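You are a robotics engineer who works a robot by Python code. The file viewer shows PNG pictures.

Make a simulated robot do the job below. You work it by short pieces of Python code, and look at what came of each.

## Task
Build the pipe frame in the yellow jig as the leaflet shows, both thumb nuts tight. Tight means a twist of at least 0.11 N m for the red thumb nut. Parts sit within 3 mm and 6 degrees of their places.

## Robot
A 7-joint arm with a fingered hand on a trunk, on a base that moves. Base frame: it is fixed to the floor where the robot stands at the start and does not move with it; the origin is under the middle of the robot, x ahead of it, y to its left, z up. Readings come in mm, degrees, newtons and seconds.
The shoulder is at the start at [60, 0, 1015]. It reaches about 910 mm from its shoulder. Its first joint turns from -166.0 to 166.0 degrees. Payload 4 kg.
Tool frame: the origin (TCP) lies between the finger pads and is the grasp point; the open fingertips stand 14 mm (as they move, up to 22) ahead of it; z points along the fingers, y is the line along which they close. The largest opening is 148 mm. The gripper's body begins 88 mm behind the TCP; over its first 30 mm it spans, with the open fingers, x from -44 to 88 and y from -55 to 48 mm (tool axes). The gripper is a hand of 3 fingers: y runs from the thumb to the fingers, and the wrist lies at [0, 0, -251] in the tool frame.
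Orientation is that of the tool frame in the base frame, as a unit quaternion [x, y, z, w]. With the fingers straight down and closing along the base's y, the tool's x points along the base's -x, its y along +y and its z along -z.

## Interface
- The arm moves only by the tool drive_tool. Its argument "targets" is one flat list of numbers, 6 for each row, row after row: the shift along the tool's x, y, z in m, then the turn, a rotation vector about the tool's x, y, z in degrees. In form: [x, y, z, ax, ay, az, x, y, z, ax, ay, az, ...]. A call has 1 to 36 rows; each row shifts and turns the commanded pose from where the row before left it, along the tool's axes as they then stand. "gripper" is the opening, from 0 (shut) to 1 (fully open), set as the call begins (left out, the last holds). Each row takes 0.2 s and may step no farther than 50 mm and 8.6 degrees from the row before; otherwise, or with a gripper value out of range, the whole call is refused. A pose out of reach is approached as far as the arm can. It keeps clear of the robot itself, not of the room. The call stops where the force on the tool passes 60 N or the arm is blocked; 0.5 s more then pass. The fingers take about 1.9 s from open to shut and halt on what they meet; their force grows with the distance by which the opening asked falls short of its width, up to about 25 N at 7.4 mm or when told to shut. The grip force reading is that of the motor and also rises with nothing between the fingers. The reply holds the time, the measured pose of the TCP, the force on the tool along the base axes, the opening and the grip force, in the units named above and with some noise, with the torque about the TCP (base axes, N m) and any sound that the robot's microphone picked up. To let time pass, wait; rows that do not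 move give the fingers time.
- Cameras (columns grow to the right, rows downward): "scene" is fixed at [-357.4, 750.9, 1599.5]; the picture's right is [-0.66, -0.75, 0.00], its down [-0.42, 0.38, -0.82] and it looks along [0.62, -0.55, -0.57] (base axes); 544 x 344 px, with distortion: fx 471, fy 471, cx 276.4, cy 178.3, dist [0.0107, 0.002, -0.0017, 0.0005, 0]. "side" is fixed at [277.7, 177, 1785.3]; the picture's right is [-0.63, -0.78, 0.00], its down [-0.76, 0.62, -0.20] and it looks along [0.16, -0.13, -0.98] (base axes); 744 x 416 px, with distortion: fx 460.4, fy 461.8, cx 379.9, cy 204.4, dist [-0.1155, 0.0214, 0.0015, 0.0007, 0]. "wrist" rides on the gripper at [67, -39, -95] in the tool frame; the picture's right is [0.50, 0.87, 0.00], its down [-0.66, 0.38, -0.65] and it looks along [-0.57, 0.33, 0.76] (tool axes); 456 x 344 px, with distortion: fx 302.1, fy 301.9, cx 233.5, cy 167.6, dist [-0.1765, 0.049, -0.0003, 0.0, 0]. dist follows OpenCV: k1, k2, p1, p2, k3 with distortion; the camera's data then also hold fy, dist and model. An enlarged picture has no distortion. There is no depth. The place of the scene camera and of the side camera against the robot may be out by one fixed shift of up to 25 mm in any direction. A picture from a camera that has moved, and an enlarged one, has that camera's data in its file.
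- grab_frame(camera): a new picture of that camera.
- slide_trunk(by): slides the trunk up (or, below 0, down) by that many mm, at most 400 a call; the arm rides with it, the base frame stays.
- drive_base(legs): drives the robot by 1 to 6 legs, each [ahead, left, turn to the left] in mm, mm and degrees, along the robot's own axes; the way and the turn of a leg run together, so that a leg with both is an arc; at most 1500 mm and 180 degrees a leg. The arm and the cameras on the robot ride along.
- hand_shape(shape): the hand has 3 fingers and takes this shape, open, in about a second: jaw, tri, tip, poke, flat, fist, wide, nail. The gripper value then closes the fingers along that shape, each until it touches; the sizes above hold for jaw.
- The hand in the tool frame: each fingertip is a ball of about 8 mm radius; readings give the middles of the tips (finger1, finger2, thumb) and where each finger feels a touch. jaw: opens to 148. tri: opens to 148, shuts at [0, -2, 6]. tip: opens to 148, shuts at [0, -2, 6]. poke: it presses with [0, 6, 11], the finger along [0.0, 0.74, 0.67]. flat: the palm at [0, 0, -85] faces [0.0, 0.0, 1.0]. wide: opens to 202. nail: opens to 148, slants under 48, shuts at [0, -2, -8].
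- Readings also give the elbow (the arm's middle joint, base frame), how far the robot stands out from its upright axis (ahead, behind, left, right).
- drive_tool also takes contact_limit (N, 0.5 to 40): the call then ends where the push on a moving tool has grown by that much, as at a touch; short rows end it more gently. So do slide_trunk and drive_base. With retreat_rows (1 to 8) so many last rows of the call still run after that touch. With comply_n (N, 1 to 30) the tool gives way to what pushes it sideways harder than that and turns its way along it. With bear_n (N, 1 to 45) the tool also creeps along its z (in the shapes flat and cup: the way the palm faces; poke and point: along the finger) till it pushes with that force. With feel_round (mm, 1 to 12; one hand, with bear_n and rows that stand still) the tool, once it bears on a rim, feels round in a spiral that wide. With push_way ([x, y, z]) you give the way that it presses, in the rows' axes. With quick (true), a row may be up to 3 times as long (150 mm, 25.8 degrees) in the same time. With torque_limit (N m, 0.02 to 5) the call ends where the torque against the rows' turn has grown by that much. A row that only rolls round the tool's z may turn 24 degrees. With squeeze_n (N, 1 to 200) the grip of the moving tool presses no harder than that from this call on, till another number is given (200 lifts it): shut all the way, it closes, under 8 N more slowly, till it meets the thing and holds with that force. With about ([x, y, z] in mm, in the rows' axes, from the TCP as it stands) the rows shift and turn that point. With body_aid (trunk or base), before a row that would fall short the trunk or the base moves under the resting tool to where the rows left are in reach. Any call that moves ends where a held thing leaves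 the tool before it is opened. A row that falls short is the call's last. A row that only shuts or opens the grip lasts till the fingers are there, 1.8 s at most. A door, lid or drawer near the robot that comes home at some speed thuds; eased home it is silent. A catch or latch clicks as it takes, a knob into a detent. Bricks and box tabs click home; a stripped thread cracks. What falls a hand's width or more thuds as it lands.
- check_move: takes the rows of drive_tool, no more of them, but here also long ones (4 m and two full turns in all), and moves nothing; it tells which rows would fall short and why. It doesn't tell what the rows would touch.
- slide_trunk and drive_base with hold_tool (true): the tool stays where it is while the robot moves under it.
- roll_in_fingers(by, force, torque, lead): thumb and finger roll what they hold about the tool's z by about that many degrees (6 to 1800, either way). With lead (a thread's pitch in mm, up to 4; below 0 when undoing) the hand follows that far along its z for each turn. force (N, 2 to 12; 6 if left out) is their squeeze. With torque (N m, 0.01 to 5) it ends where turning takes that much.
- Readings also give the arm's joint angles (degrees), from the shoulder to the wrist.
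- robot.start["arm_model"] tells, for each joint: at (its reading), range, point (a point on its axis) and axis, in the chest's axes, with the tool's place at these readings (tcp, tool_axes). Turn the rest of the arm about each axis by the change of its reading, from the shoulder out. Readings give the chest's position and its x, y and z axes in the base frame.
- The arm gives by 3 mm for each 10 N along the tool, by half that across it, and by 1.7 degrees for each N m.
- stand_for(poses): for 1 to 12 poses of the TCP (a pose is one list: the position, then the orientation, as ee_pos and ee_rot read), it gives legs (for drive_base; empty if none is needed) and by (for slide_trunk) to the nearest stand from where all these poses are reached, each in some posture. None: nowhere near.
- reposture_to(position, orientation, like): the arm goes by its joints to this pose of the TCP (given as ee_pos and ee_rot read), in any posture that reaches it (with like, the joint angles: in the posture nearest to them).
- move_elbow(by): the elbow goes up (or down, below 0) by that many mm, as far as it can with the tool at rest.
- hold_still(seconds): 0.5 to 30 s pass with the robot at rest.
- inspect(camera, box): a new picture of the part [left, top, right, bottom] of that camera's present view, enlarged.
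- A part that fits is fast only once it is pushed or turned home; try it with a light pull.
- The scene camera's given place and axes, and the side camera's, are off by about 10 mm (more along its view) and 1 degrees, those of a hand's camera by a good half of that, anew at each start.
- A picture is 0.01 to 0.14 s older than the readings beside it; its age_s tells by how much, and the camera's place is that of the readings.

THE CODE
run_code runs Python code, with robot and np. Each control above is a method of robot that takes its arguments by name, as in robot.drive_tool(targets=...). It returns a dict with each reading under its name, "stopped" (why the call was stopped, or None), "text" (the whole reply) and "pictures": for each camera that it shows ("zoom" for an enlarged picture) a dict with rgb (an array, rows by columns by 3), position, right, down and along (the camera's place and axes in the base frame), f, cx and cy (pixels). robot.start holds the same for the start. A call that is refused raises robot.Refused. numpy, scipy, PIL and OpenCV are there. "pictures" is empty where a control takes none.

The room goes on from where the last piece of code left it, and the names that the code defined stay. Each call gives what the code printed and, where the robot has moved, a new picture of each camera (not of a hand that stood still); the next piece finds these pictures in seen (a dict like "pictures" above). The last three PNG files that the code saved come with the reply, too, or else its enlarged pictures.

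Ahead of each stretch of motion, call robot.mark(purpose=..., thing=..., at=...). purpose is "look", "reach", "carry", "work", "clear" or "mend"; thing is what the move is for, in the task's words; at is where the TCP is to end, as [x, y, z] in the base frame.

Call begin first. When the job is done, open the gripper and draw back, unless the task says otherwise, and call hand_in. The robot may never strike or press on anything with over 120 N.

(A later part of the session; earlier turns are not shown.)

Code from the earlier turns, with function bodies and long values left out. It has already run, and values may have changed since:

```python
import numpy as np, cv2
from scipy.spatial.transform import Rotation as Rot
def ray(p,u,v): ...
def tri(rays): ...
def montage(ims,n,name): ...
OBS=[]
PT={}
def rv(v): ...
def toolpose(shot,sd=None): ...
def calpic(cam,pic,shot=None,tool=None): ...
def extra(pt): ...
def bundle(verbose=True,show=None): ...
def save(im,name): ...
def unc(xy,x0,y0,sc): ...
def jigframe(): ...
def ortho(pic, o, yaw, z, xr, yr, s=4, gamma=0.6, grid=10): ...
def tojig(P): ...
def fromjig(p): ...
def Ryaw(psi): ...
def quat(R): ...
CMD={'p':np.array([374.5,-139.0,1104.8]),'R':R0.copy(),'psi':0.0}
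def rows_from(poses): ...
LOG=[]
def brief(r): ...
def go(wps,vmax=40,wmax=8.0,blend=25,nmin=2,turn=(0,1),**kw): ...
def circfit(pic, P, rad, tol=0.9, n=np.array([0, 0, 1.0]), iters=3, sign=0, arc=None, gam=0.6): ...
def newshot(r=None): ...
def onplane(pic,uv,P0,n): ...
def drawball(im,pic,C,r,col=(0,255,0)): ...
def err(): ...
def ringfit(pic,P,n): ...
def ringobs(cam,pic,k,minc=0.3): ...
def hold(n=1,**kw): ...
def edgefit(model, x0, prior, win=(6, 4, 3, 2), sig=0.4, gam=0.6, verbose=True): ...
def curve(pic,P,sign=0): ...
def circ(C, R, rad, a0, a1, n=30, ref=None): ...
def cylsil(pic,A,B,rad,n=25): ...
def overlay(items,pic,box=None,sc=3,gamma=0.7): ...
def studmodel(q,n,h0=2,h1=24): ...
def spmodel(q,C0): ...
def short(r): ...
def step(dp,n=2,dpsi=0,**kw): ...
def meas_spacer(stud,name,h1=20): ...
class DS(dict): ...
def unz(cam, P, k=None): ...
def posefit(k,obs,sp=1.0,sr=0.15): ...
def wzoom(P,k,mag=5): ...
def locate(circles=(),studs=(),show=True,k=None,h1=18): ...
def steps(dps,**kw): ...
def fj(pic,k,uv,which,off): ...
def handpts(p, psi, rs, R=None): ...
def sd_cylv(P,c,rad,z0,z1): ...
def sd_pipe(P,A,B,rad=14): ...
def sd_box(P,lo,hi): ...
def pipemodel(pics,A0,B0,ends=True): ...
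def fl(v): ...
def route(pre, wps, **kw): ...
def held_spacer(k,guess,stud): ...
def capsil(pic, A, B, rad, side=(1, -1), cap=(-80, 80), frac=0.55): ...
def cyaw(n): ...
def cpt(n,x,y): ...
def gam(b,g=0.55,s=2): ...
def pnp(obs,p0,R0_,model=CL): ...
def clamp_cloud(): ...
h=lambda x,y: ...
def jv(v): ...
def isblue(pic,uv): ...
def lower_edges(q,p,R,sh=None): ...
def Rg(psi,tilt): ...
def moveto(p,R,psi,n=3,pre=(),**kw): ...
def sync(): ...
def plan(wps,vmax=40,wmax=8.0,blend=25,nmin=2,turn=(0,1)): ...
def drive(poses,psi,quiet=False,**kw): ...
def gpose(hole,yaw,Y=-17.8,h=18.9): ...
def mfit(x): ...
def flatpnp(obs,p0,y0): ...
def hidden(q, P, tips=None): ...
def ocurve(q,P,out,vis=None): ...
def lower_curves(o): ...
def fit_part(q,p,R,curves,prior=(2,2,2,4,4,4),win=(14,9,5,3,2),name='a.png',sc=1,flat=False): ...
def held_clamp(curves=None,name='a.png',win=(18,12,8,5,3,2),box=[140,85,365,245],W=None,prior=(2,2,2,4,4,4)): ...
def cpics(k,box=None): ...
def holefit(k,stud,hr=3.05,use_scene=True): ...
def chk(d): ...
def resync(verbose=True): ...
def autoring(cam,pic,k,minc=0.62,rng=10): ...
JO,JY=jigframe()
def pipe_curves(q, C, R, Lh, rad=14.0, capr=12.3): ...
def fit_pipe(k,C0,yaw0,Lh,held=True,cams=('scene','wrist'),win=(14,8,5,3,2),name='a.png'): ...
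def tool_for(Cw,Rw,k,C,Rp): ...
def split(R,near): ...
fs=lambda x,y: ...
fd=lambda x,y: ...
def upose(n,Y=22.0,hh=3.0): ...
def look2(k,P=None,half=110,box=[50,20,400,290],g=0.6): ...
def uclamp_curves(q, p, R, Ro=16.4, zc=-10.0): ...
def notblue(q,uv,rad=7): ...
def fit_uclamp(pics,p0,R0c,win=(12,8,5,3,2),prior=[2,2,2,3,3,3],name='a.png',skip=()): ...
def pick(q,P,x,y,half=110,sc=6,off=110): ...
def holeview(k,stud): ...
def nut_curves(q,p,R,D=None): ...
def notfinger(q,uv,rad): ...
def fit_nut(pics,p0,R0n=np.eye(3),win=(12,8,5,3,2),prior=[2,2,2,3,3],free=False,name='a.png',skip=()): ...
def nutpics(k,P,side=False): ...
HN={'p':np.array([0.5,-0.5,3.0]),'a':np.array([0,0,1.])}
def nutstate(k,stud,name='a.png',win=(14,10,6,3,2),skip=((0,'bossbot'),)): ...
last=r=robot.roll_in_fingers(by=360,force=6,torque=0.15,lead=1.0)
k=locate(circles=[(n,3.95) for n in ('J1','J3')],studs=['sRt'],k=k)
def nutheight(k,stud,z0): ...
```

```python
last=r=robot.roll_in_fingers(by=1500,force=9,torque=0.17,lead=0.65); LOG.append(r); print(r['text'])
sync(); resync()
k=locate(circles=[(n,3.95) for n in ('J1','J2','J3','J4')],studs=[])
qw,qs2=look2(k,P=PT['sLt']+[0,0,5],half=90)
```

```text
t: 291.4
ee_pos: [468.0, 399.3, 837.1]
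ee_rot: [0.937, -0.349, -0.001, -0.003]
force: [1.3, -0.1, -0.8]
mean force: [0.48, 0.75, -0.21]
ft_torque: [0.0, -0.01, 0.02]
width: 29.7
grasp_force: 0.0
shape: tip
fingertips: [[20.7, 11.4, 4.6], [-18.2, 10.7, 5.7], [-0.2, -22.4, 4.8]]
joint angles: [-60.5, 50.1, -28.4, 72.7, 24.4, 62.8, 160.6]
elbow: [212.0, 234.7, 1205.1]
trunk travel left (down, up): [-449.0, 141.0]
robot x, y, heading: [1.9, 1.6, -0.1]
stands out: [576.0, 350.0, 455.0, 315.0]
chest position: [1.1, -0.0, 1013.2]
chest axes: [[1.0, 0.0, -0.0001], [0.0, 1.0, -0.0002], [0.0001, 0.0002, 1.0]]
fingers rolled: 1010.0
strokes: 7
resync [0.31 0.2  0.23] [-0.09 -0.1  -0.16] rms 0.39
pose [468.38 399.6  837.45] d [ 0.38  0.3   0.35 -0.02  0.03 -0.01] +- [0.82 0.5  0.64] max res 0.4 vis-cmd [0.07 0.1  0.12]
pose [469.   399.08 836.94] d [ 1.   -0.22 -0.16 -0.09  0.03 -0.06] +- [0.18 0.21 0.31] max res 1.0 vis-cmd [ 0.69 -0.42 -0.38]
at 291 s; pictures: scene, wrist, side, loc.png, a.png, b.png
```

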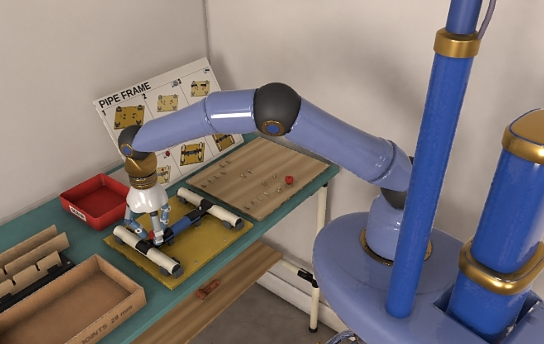

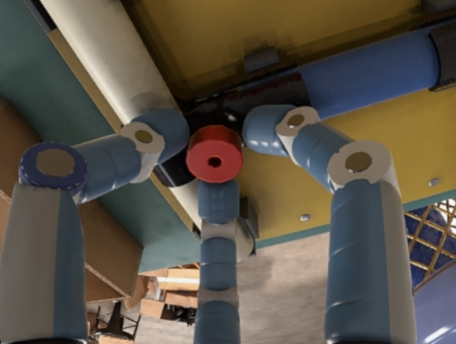

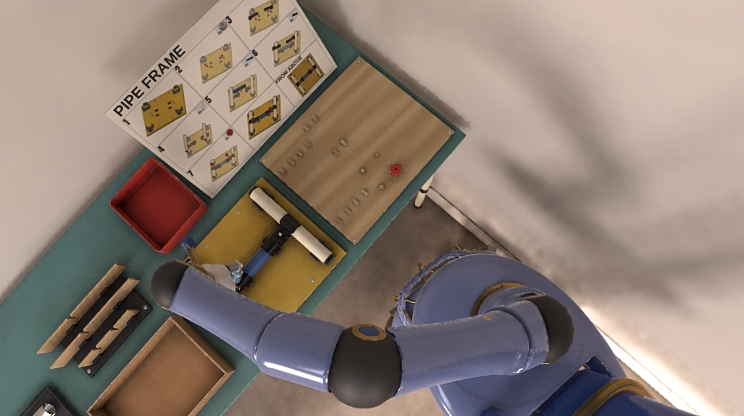

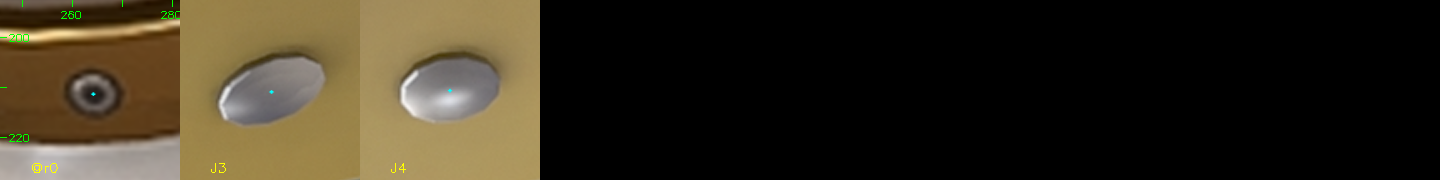

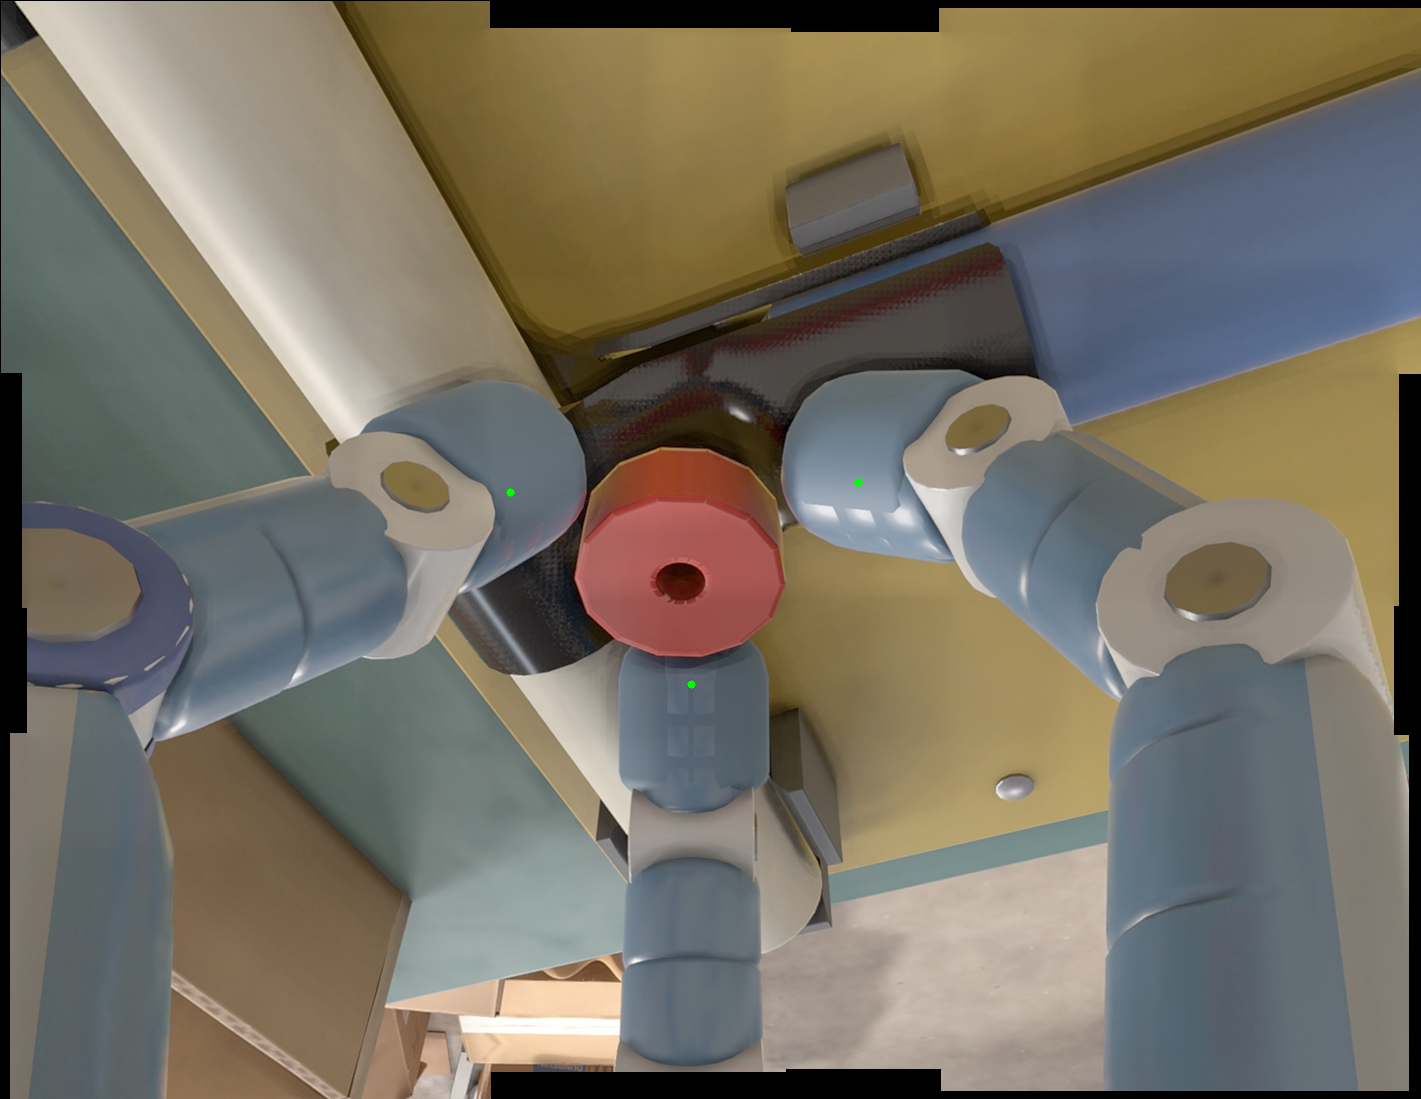

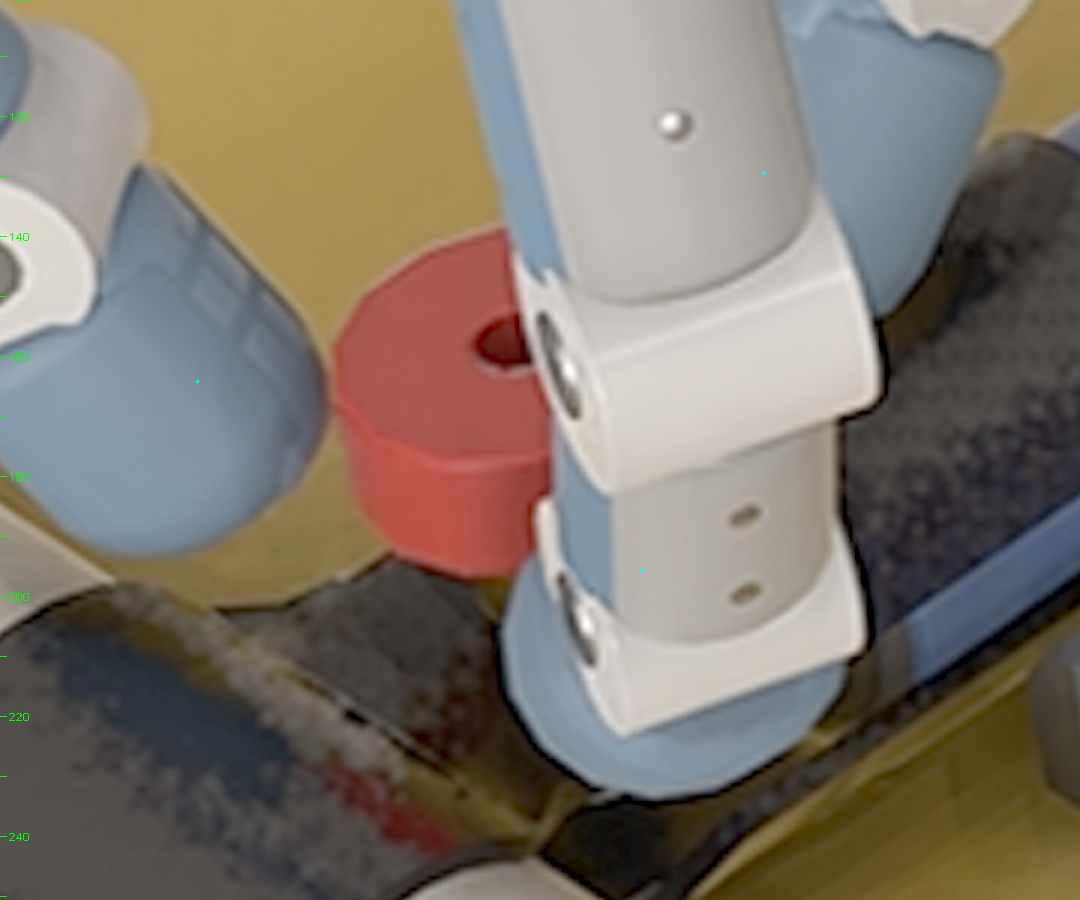

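```python
print(r['stopped']); print({kk:v for kk,v in r.items() if kk not in('text','pictures')}.keys())
tp,tR=toolpose(k)
Pn,e=tri([ray(qs2,*pick(qs2,PT['sLt']+[0,0,5],517,343,half=90,off=90)),ray(qw,680,582)]); print('nut top',tojig(Pn),e,'in tool',tR.T@(Pn-tp))
```

```text
None
dict_keys(['stopped', 't', 'ee_pos', 'ee_rot', 'force', 'mean force', 'ft_torque', 'width', 'grasp_force', 'shape', 'fingertips', 'joint angles', 'elbow', 'trunk travel left (down, up)', 'robot x, y, heading', 'stands out', 'chest position', 'chest axes', 'fingers rolled', 'strokes'])
nut top [ 0.14 76.01 46.69] [0.07161550573692578, 0.0716155057370302] in tool [-0.1  -0.56  1.63]
at 291 s; pictures: none, as the robot has not moved
```

```python
print(CMD['psi'],split(CMD['R'],-220))
def roll(angs,pre=None,**kw):
    # rows that only roll about the tool's z (after an optional first shift, in base axes)
    rows=[]
    if pre is not None: rows+=list(CMD['R'].T@np.array(pre)/1000)+[0,0,0]
    for a in angs: rows+=[0,0,0,0,0,a]
    r=robot.drive_tool(targets=[float(x) for x in rows],**kw); LOG.append(r); globals()['last']=r
    CMD['p']=CMD['p']+(np.array(pre) if pre is not None else 0); CMD['R']=CMD['R']@rv([0,0,sum(angs)]); CMD['psi']-=sum(angs)
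    if r['stopped']:
        sync(); resync(False)
    short(r); print('torque',r['ft_torque'],'psi',round(split(Rot.from_quat(r['ee_rot']).as_matrix(),CMD['psi'])[0],1),'j7',r['joint angles'][6]); return r
CMD['psi']=split(CMD['R'],-220)[0]
r=roll([-8,-16]+[-24]*9+[-16,-8],pre=[0.2,0.2,2.3],gripper=36/148)
k=locate(circles=[(n,3.95) for n in ('J1','J2','J3','J4')],studs=[],show=False); tp,tR=toolpose(k)
print('nut in tool',tR.T@(Pn-tp))
qw,qs2=look2(k,P=PT['sLt']+[0,0,5],half=90)
```

```text
138.98649711585585 (np.float64(-221.01350288414415), array([ 0.27, -0.09,  0.  ]))
stopped None | pos [467.5, 398.7, 839.2] cmd [468.51 399.7  839.63] | F [0.1, -0.5, 0.5] | w 37.6 g 0.1 | tips [[22.0, 12.6, 4.5], [-22.1, 12.8, 6.7], [0.4, -26.1, 4.4]] touch None
torque [-0.02, 0.03, -0.01] psi 43.3 j7 -74.2
pose [467.93 398.91 839.66] d [ 0.43  0.21  0.46 -0.01  0.03 -0.  ] +- [0.82 0.5  0.64] max res 0.5 vis-cmd [-0.58 -0.79  0.03]
pose [467.93 398.91 839.66] d [ 0.43  0.21  0.46 -0.01  0.03 -0.  ] +- [0.82 0.5  0.64] max res 0.5 vis-cmd [-0.58 -0.79  0.03]
nut in tool [-1.43 -0.47  4.35]
at 295 s; pictures: scene, wrist, side, a.png, b.png
```

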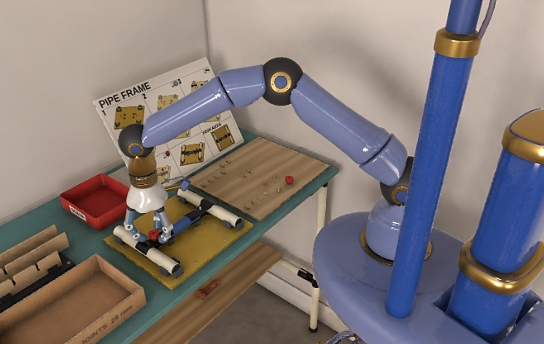

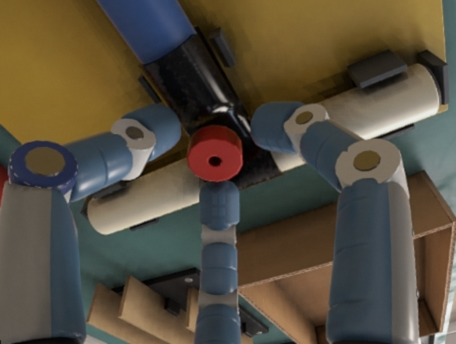

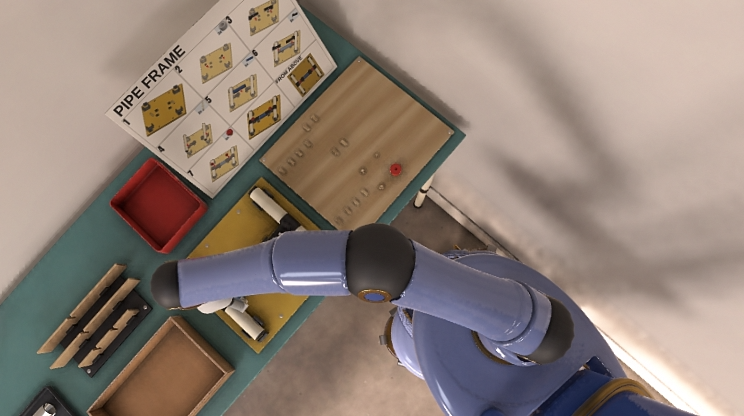

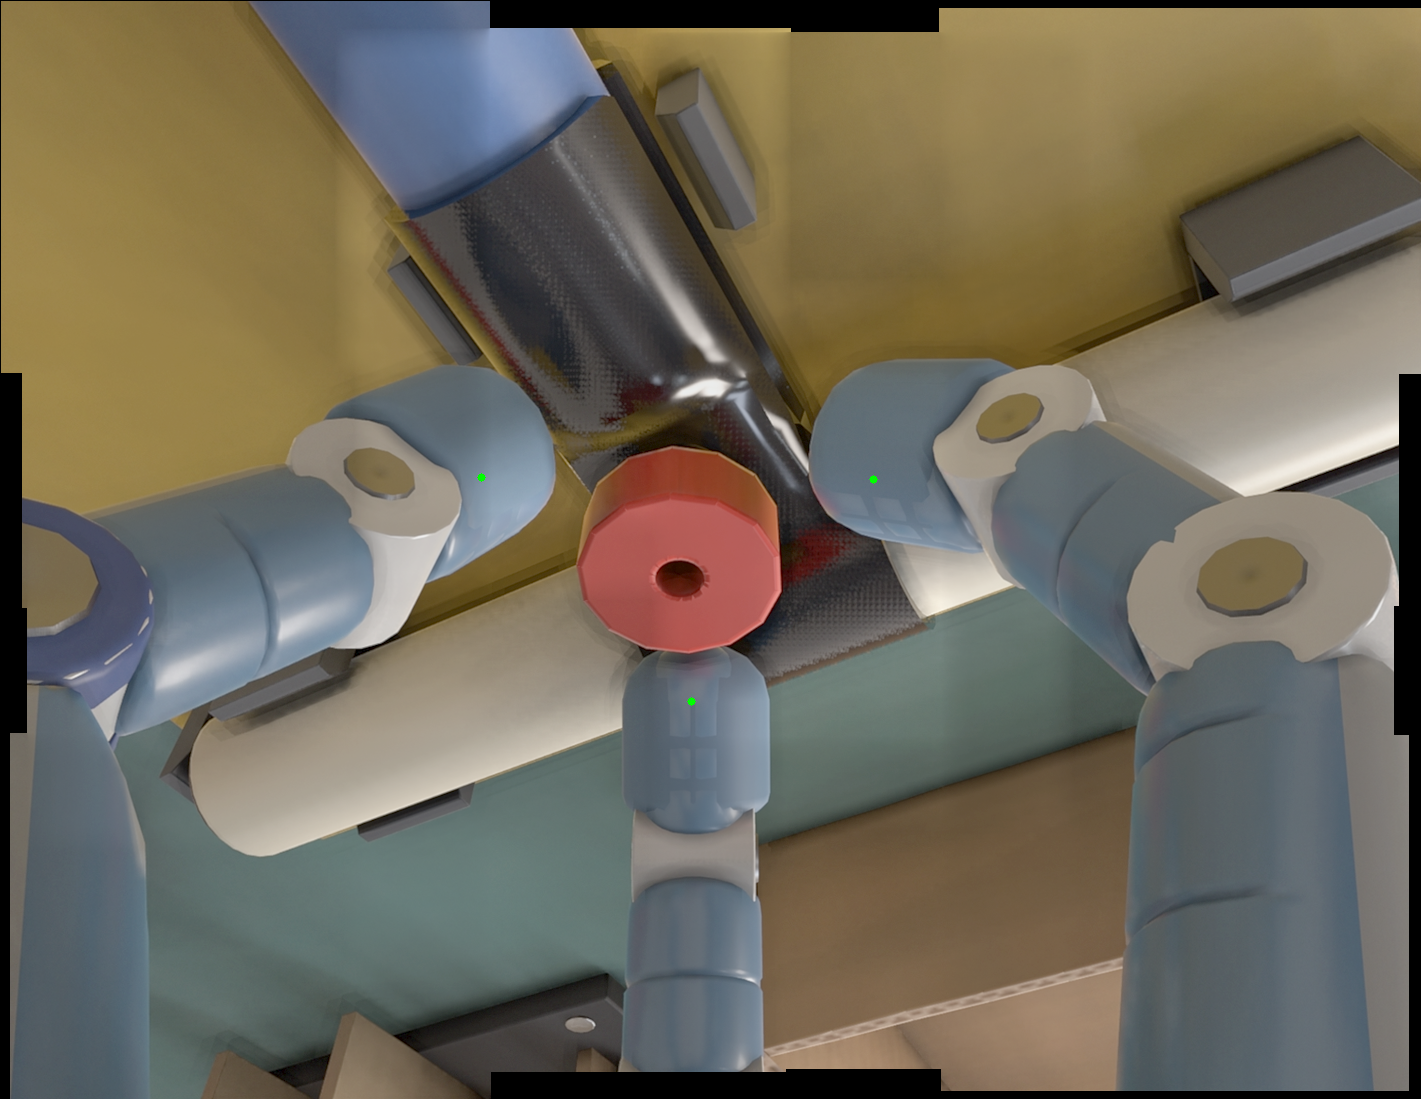

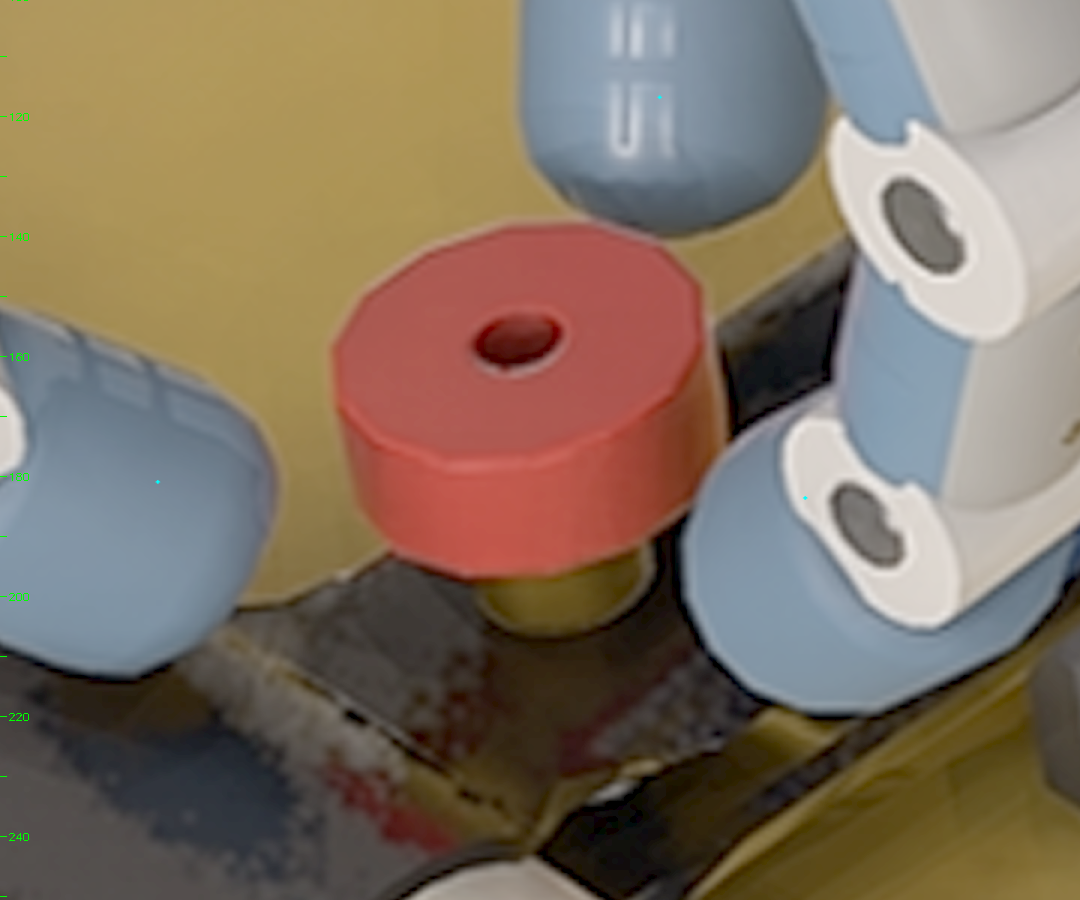

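```python
r=steps([tR@np.array([-0.9,0,0.7]),[0,0,0],[0,0,0]],gripper=0,squeeze_n=9)
if r['grasp_force']<7: r=hold(2,quiet=True); short(r)
print(r['ft_torque'])
if r['grasp_force']>4: r=roll([4]+[7]*35,torque_limit=0.09)
```

```text
stopped None | pos [470.3, 399.4, 838.5] cmd [469.17 400.32 838.93] | F [-0.23, 0.15, 0.61] | w 17.4 g 6.1 | tips [[17.2, 10.1, 5.8], [-16.1, 9.5, 7.3], [-0.6, -17.6, 5.5]] touch [[10.8, 7.6, 6.2], [-9.8, 7.0, 7.3], [1.6, -11.0, 7.0]]
stopped None | pos [469.9, 399.8, 838.0] cmd [469.17 400.32 838.93] | F [-0.1, 0.49, 0.05] | w 19.4 g 7.5 | tips [[17.5, 9.1, 6.7], [-14.8, 9.0, 6.2], [-0.6, -17.6, 5.5]] touch [[10.8, 6.8, 6.0], [-9.4, 6.2, 6.6], [0.9, -10.6, 5.6]]
[0.02, -0.04, 0.01]
stopped None | pos [469.6, 401.2, 837.7] cmd [469.17 400.32 838.93] | F [-2.4, -1.0, 0.4] | w 19.5 g 9.3 | tips [[16.2, 9.0, 5.8], [-14.8, 9.0, 6.2], [-0.8, -16.2, 5.2]] touch [[10.3, 6.7, 6.7], [-10.4, 6.0, 6.1], [0.9, -11.0, 4.5]]
torque [0.0, 0.02, 0.02] psi -205.9 j7 147.6
at 304 s; pictures: scene, wrist, side
```

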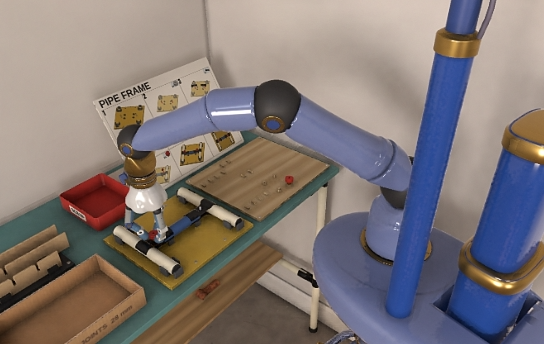

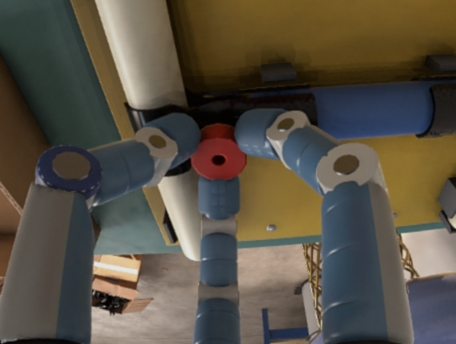

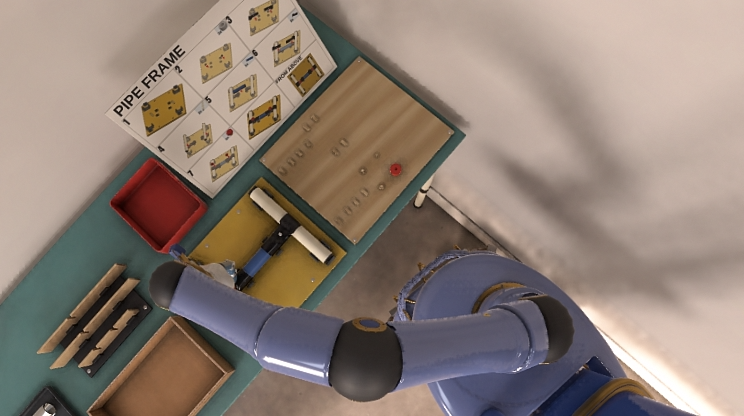

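```python
k=locate(circles=[(n,3.95) for n in ('J1','J2','J3','J4')],studs=[],show=False); tp,tR=toolpose(k)
qw,qs2=look2(k,P=PT['sLt']+[0,0,5],half=90)
```

```text
pose [469.69 400.55 838.18] d [ 0.09 -0.65  0.48  0.04  0.01  0.01] +- [0.81 0.51 0.64] max res 0.7 vis-cmd [ 0.52  0.23 -0.75]
pose [469.46 400.68 838.34] d [-0.14 -0.52  0.64  0.05  0.02 -0.01] +- [0.19 0.26 0.37] max res 0.6 vis-cmd [ 0.29  0.36 -0.59]
at 304 s; pictures: a.png, b.png
```

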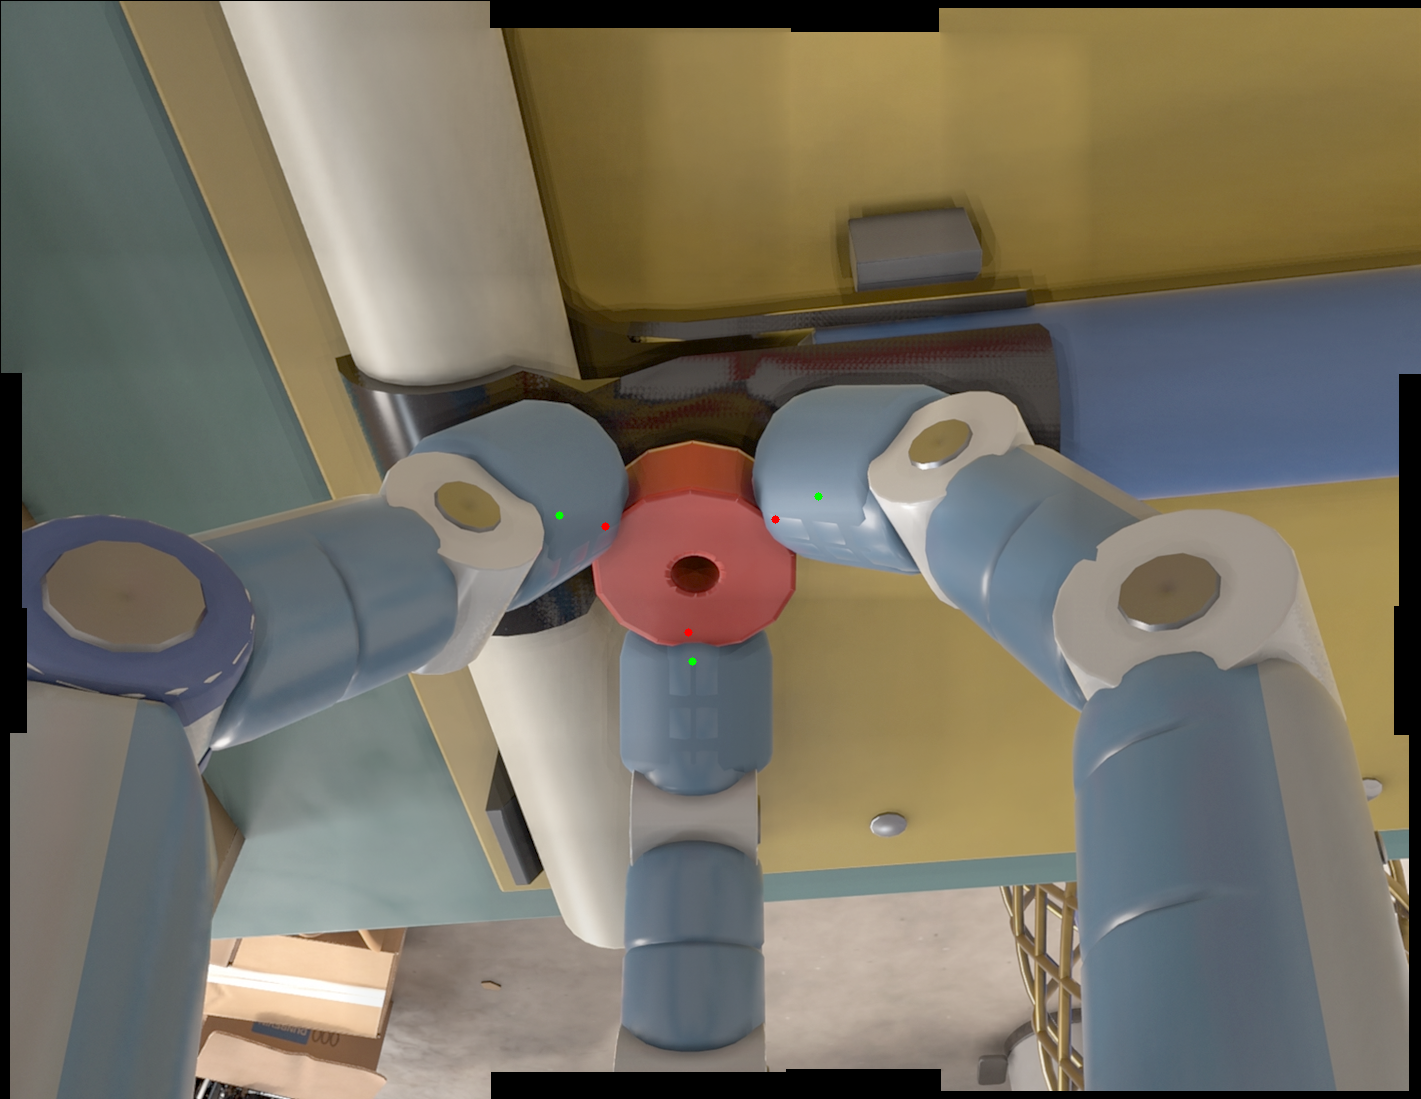

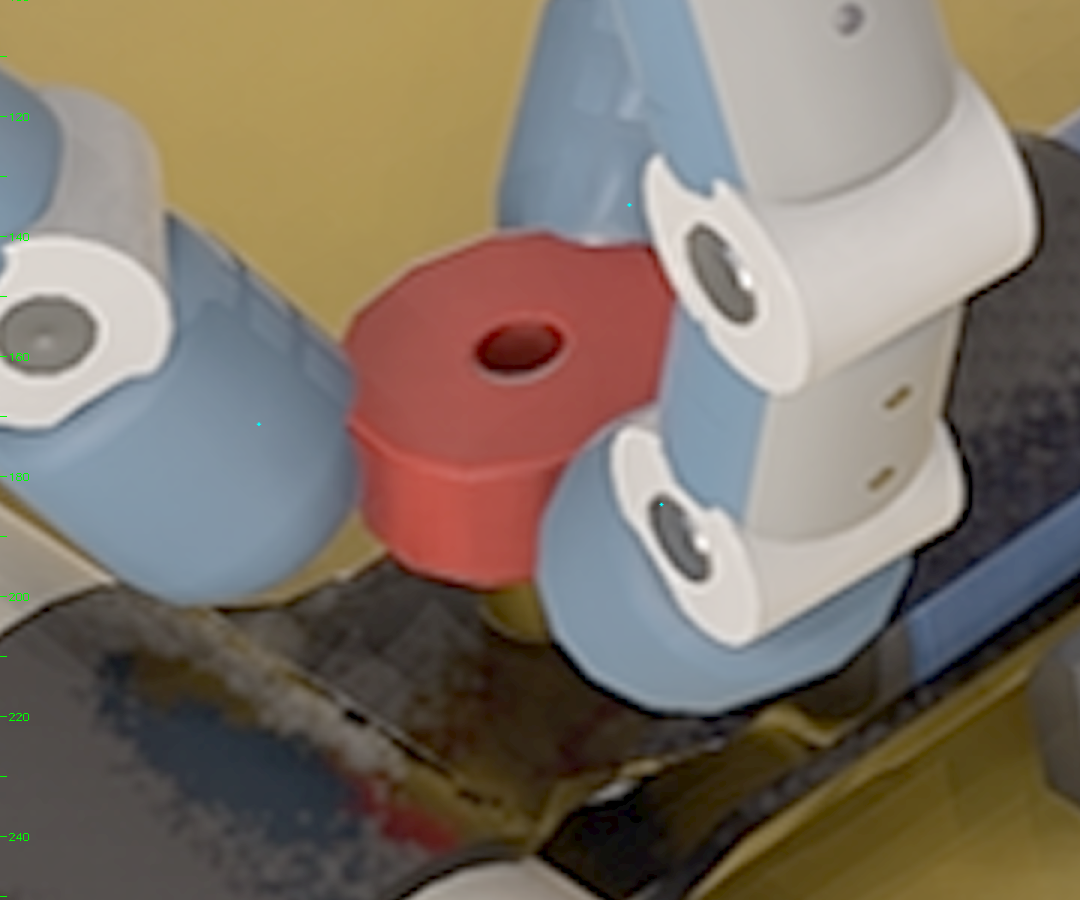

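```python
def stroke(back=264,pre=None,tl=0.09,step=7,sq=9,op=34):
    r=roll([0],gripper=op/148) if pre is None else roll([],pre=pre,gripper=op/148)
    if r['width']<op-5: r=roll([0])
    n=int(round((back-48)/24)); r=roll([-8,-16]+[-24]*n+[-16,-8])
    r=roll([0],gripper=0,squeeze_n=sq)
    if r['grasp_force']<0.7*sq: r=roll([0,0])
    assert r['grasp_force']>4
    m=min(35,int((48+24*n-4)//step)); return roll([4]+[step]*m,torque_limit=tl)
r=stroke(pre=[-0.3,-0.5,0])
```

```text
stopped None | pos [469.2, 401.3, 838.8] cmd [468.87 399.82 838.93] | F [0.8, 1.2, -1.1] | w 34.2 g 0.0 | tips [[21.9, 14.0, 5.6], [-22.1, 12.9, 5.4], [-0.3, -25.3, 5.9]] touch None
torque [-0.04, 0.02, -0.05] psi -205.9 j7 147.5
stopped None | pos [469.7, 399.7, 837.9] cmd [468.87 399.82 838.93] | F [-0.1, -0.6, -0.1] | w 34.5 g 0.1 | tips [[20.7, 12.9, 6.2], [-22.1, 12.9, 5.4], [-0.3, -25.3, 5.9]] touch None
torque [0.01, 0.0, -0.02] psi 58.1 j7 -87.4
stopped None | pos [469.7, 399.4, 837.7] cmd [468.87 399.82 838.93] | F [-0.18, -0.25, -0.01] | w 20.7 g 6.4 | tips [[16.1, 8.9, 6.3], [-15.6, 9.6, 5.6], [0.8, -18.3, 5.7]] touch [[10.7, 6.7, 5.7], [-10.5, 6.1, 5.5], [1.2, -11.7, 5.5]]
torque [-0.03, -0.03, -0.02] psi 57.7 j7 -87.2
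stopped None | pos [469.9, 399.9, 838.3] cmd [468.87 399.82 838.93] | F [-0.1, -0.9, -2.6] | w 20.9 g 9.2 | tips [[15.4, 8.2, 5.2], [-15.2, 8.9, 5.3], [-0.6, -16.8, 5.7]] touch [[12.2, 6.4, 6.6], [-10.6, 7.1, 4.0], [0.4, -11.7, 5.3]]
torque [0.02, 0.03, 0.1] psi -190.9 j7 134.2
at 318 s; pictures: scene, wrist, side
```

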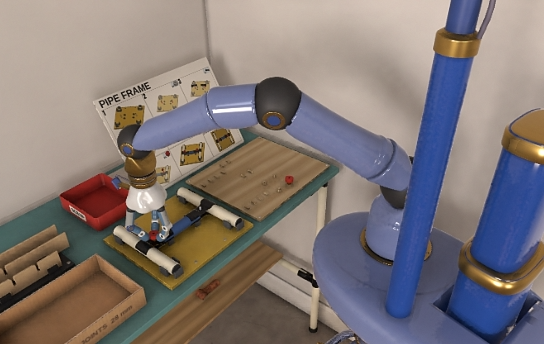

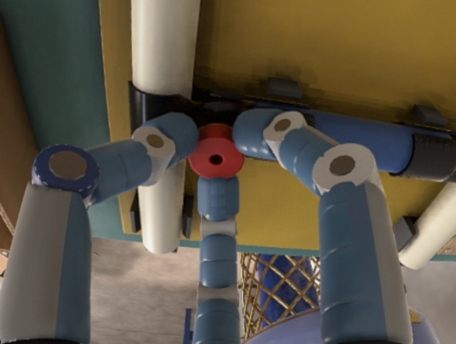

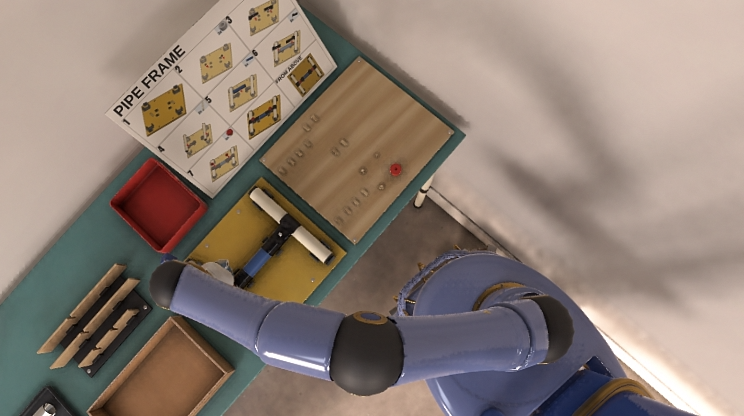

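```python
g=robot.grab_frame(camera='wrist'); print([kk for kk in g.keys()]); print(g['text'][:600])
print([l['ft_torque'][2] for l in LOG[-60:] if 'ft_torque' in l])
k=locate(circles=[(n,3.95) for n in ('J1','J2','J3','J4')],studs=[],show=False); tp,tR=toolpose(k)
qw,qs2=look2(k,P=PT['sLt']+[0,0,5],half=90)
```

```text
['stopped', 'text', 'taken', 'pictures']
taken
[0.0, 0.01, -0.03, -0.04, 0.03, -0.02, 0.04, 0.04, -0.03, 0.02, -0.01, 0.0, 0.0, 0.04, -0.04, 0.02, 0.0, -0.01, 0.01, 0.01, 0.03, 0.05, 0.02, 0.0, 0.02, 0.0, 0.01, 0.0, -0.03, -0.01, 0.01, -0.01, -0.04, 0.04, 0.03, 0.01, 0.01, -0.01, -0.01, 0.02, 0.0, -0.03, 0.02, 0.02, 0.03, 0.01, -0.03, 0.01, -0.02, 0.01, 0.0, 0.02, -0.01, 0.02, 0.01, 0.02, -0.05, -0.02, -0.02, 0.1]
pose [469.92 399.66 838.46] d [ 0.02 -0.24  0.16  0.01  0.    0.  ] +- [0.8  0.5  0.62] max res 0.2 vis-cmd [ 1.05 -0.16 -0.47]
pose [469.85 399.69 838.51] d [-0.05 -0.21  0.21  0.01  0.01  0.  ] +- [0.19 0.26 0.37] max res 0.2 vis-cmd [ 0.98 -0.13 -0.42]
at 318 s; pictures: a.png, b.png
```

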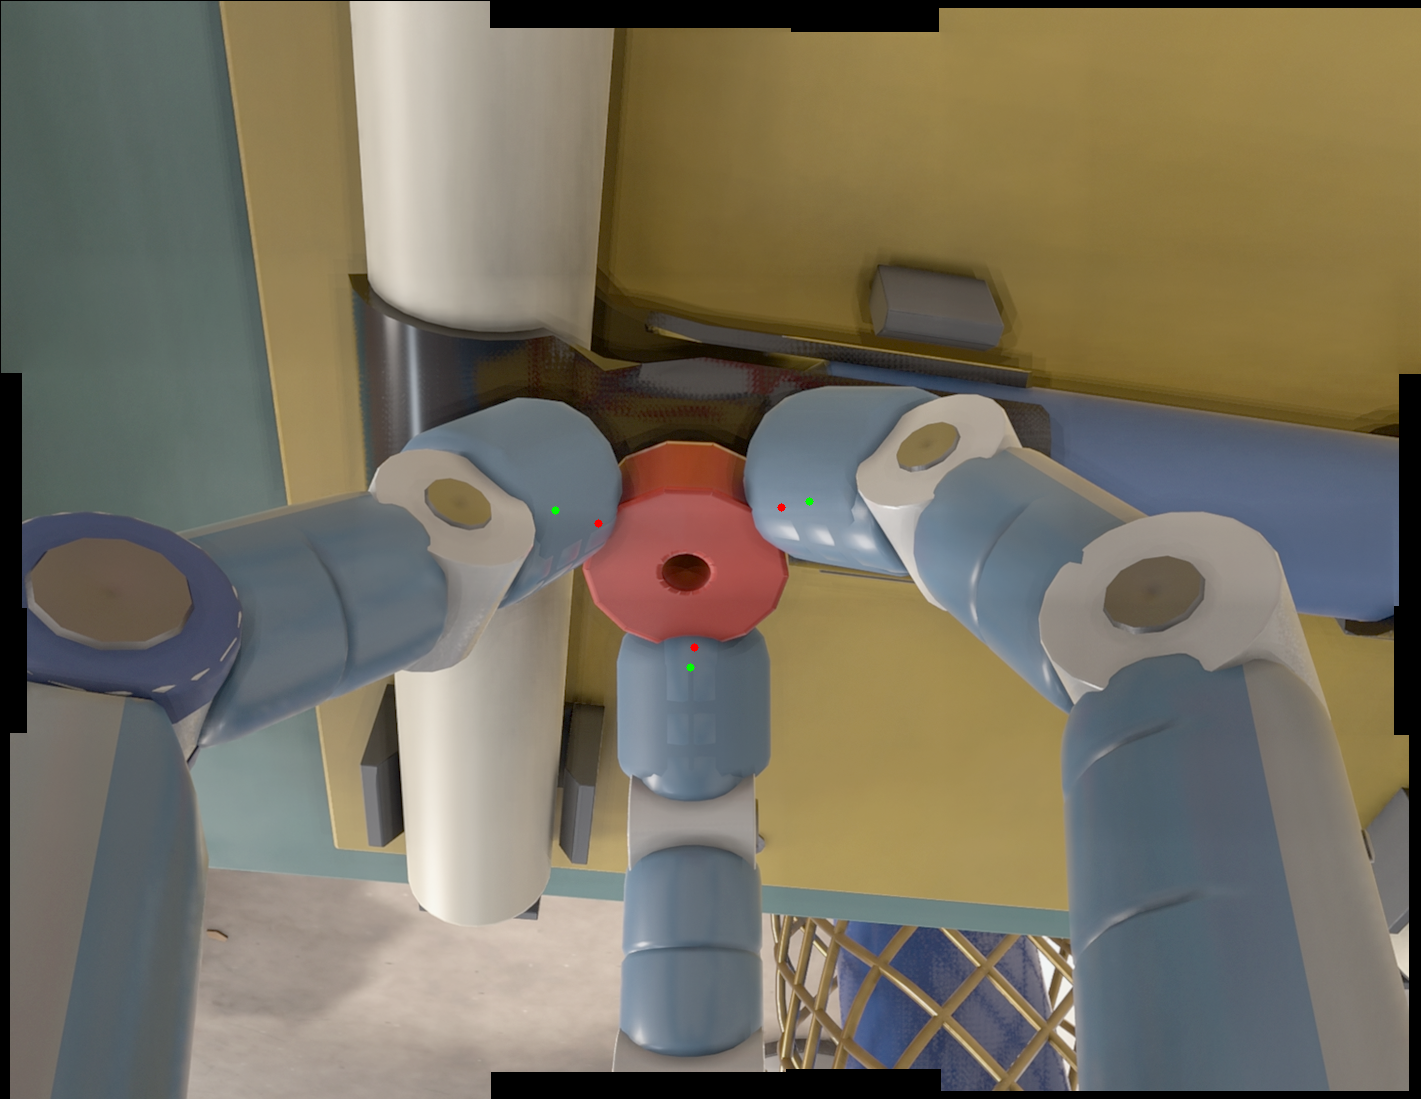

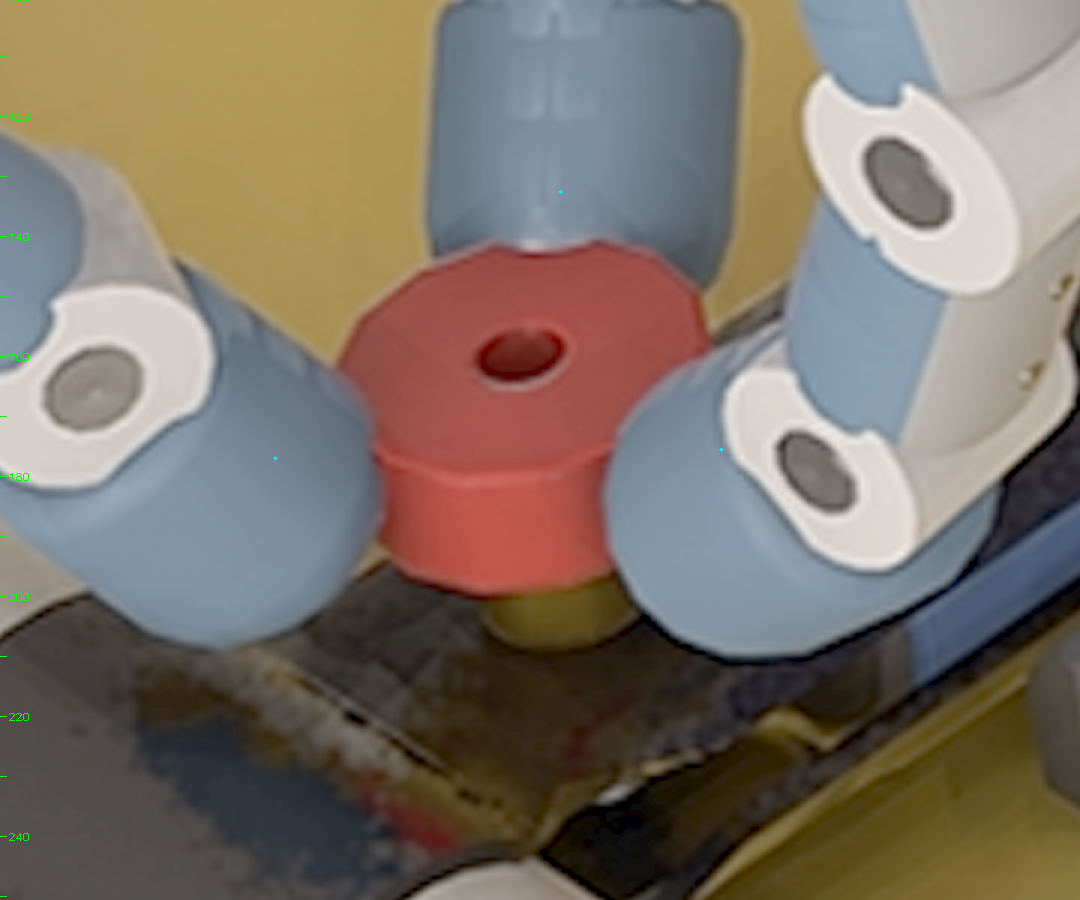

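```python
def torque(n=4):
    v=[]
    for i in range(n):
        r=robot.hold_still(seconds=0.5); LOG.append(r); globals()['last']=r; v.append(r['ft_torque'][2])
    print('torque',v,'mean',round(float(np.mean(v)),3),'F',r.get('mean force'),'g',r['grasp_force']); return np.mean(v)
torque(4); print(last['text'])
```

```text
torque [0.1, 0.12, 0.11, 0.1] mean 0.108 F [0.52, -1.38, -3.17] g 9.3
t: 319.9
ee_pos: [469.4, 398.7, 840.0]
ee_rot: [0.996, -0.095, 0.0, -0.002]
force: [0.7, -1.7, -3.6]
mean force: [0.52, -1.38, -3.17]
ft_torque: [-0.05, 0.0, 0.1]
width: 20.9
grasp_force: 9.3
shape: tip
fingertips: [[14.7, 9.7, 5.5], [-15.2, 8.6, 5.8], [-0.6, -16.8, 5.7]]
touch: [[10.2, 5.9, 6.5], [-11.1, 5.7, 5.2], [-0.5, -12.0, 5.2]]
joint angles: [-56.6, 48.8, -21.5, 72.2, 18.4, 62.0, 134.2]
elbow: [223.5, 222.9, 1209.3]
trunk travel left (down, up): [-449.0, 141.0]
robot x, y, heading: [1.9, 1.6, -0.1]
stands out: [571.0, 350.0, 463.0, 315.0]
chest position: [1.4, 0.1, 1013.2]
chest axes: [[1.0, 0.0, -0.0004], [0.0, 1.0, -0.0003], [0.0004, 0.0003, 1.0]]
at 320 s; pictures: scene, wrist, side
```

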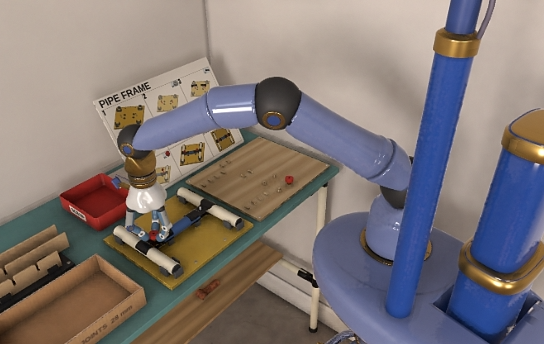

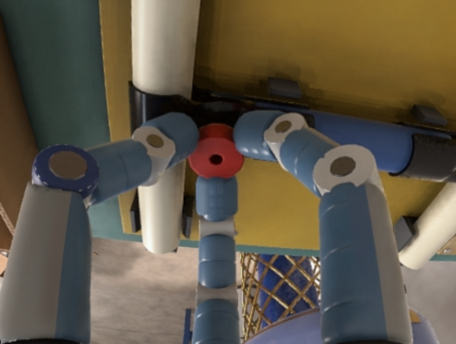

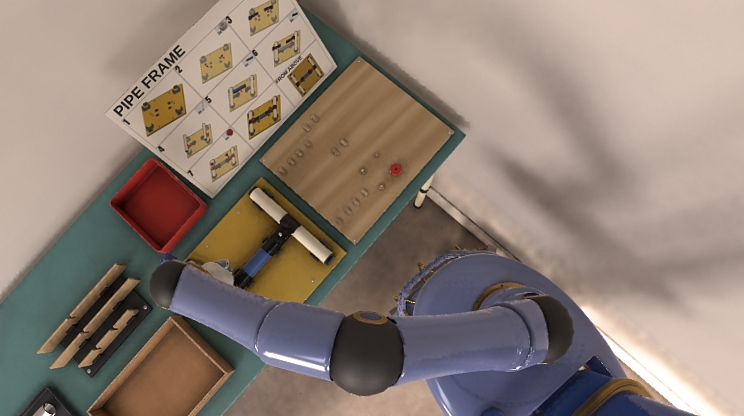

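```python
r=roll([3,3,3,3],pre=[-0.1,-0.3,-0.9],torque_limit=0.09)
torque(3)
```

```text
stopped None | pos [469.1, 398.3, 839.6] cmd [468.77 399.52 838.03] | F [1.3, -0.6, -1.3] | w 21.2 g 9.0 | tips [[14.7, 9.7, 5.5], [-14.1, 9.1, 4.8], [-0.1, -17.5, 4.2]] touch [[10.1, 5.7, 6.3], [-10.8, 5.7, 4.6], [0.5, -12.8, 5.0]]
torque [0.01, 0.01, 0.13] psi -202.7 j7 144.7
torque [0.09, 0.1, 0.09] mean 0.093 F [0.33, -0.81, -0.17] g 9.0
at 323 s; pictures: scene, wrist, side
```

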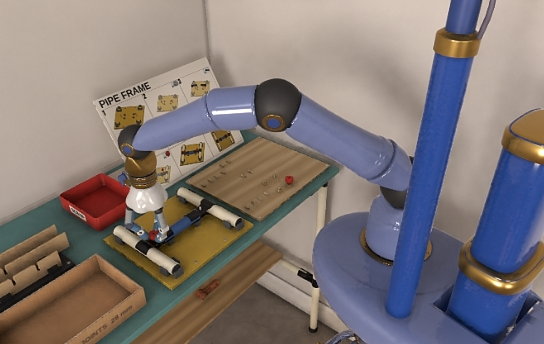

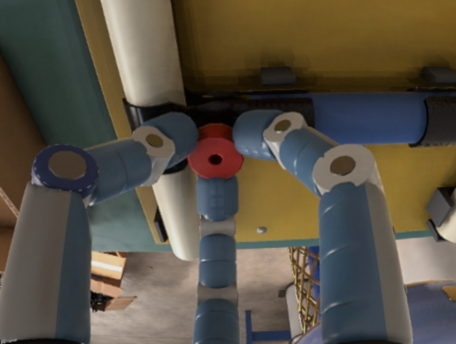

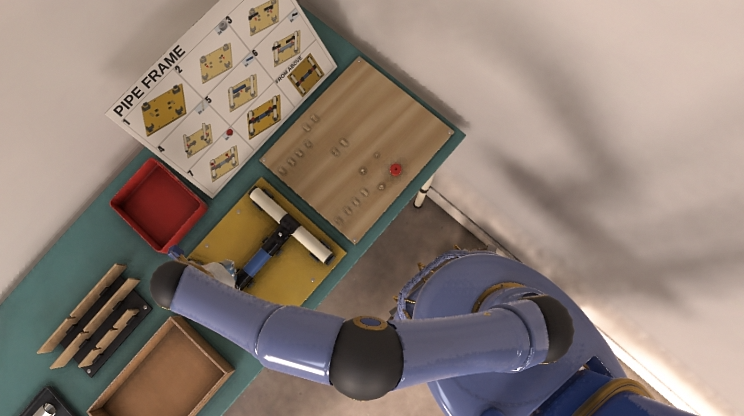

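```python
qw_old=qw; k_old=k
k=locate(circles=[(n,3.95) for n in ('J1','J2','J3','J4')],studs=[],show=False); tp,tR=toolpose(k)
qw,qs2n=look2(k,P=PT['sLt']+[0,0,5],half=90)
def nutortho(q,stud='sLt',z=45.35): 
    return ortho(q,np.r_[PT[stud][:2],JO[2]],JY,z,(-18,18),(-18,18),s=20,gamma=0.6,grid=0)
montage([nutortho(qw_old),nutortho(qw),nutortho(qs2),nutortho(qs2n)],2,'c.png')
```

```text
pose [468.88 399.22 838.77] d [-0.22  0.92 -0.83 -0.05 -0.02 -0.01] +- [0.83 0.52 0.66] max res 0.9 vis-cmd [ 0.12 -0.3   0.74]
pose [469.75 399.24 838.19] d [ 0.65  0.94 -1.41  0.06 -0.07 -0.03] +- [0.19 0.26 0.39] max res 1.4 vis-cmd [ 0.99 -0.28  0.16]
at 323 s; pictures: a.png, b.png, c.png
```

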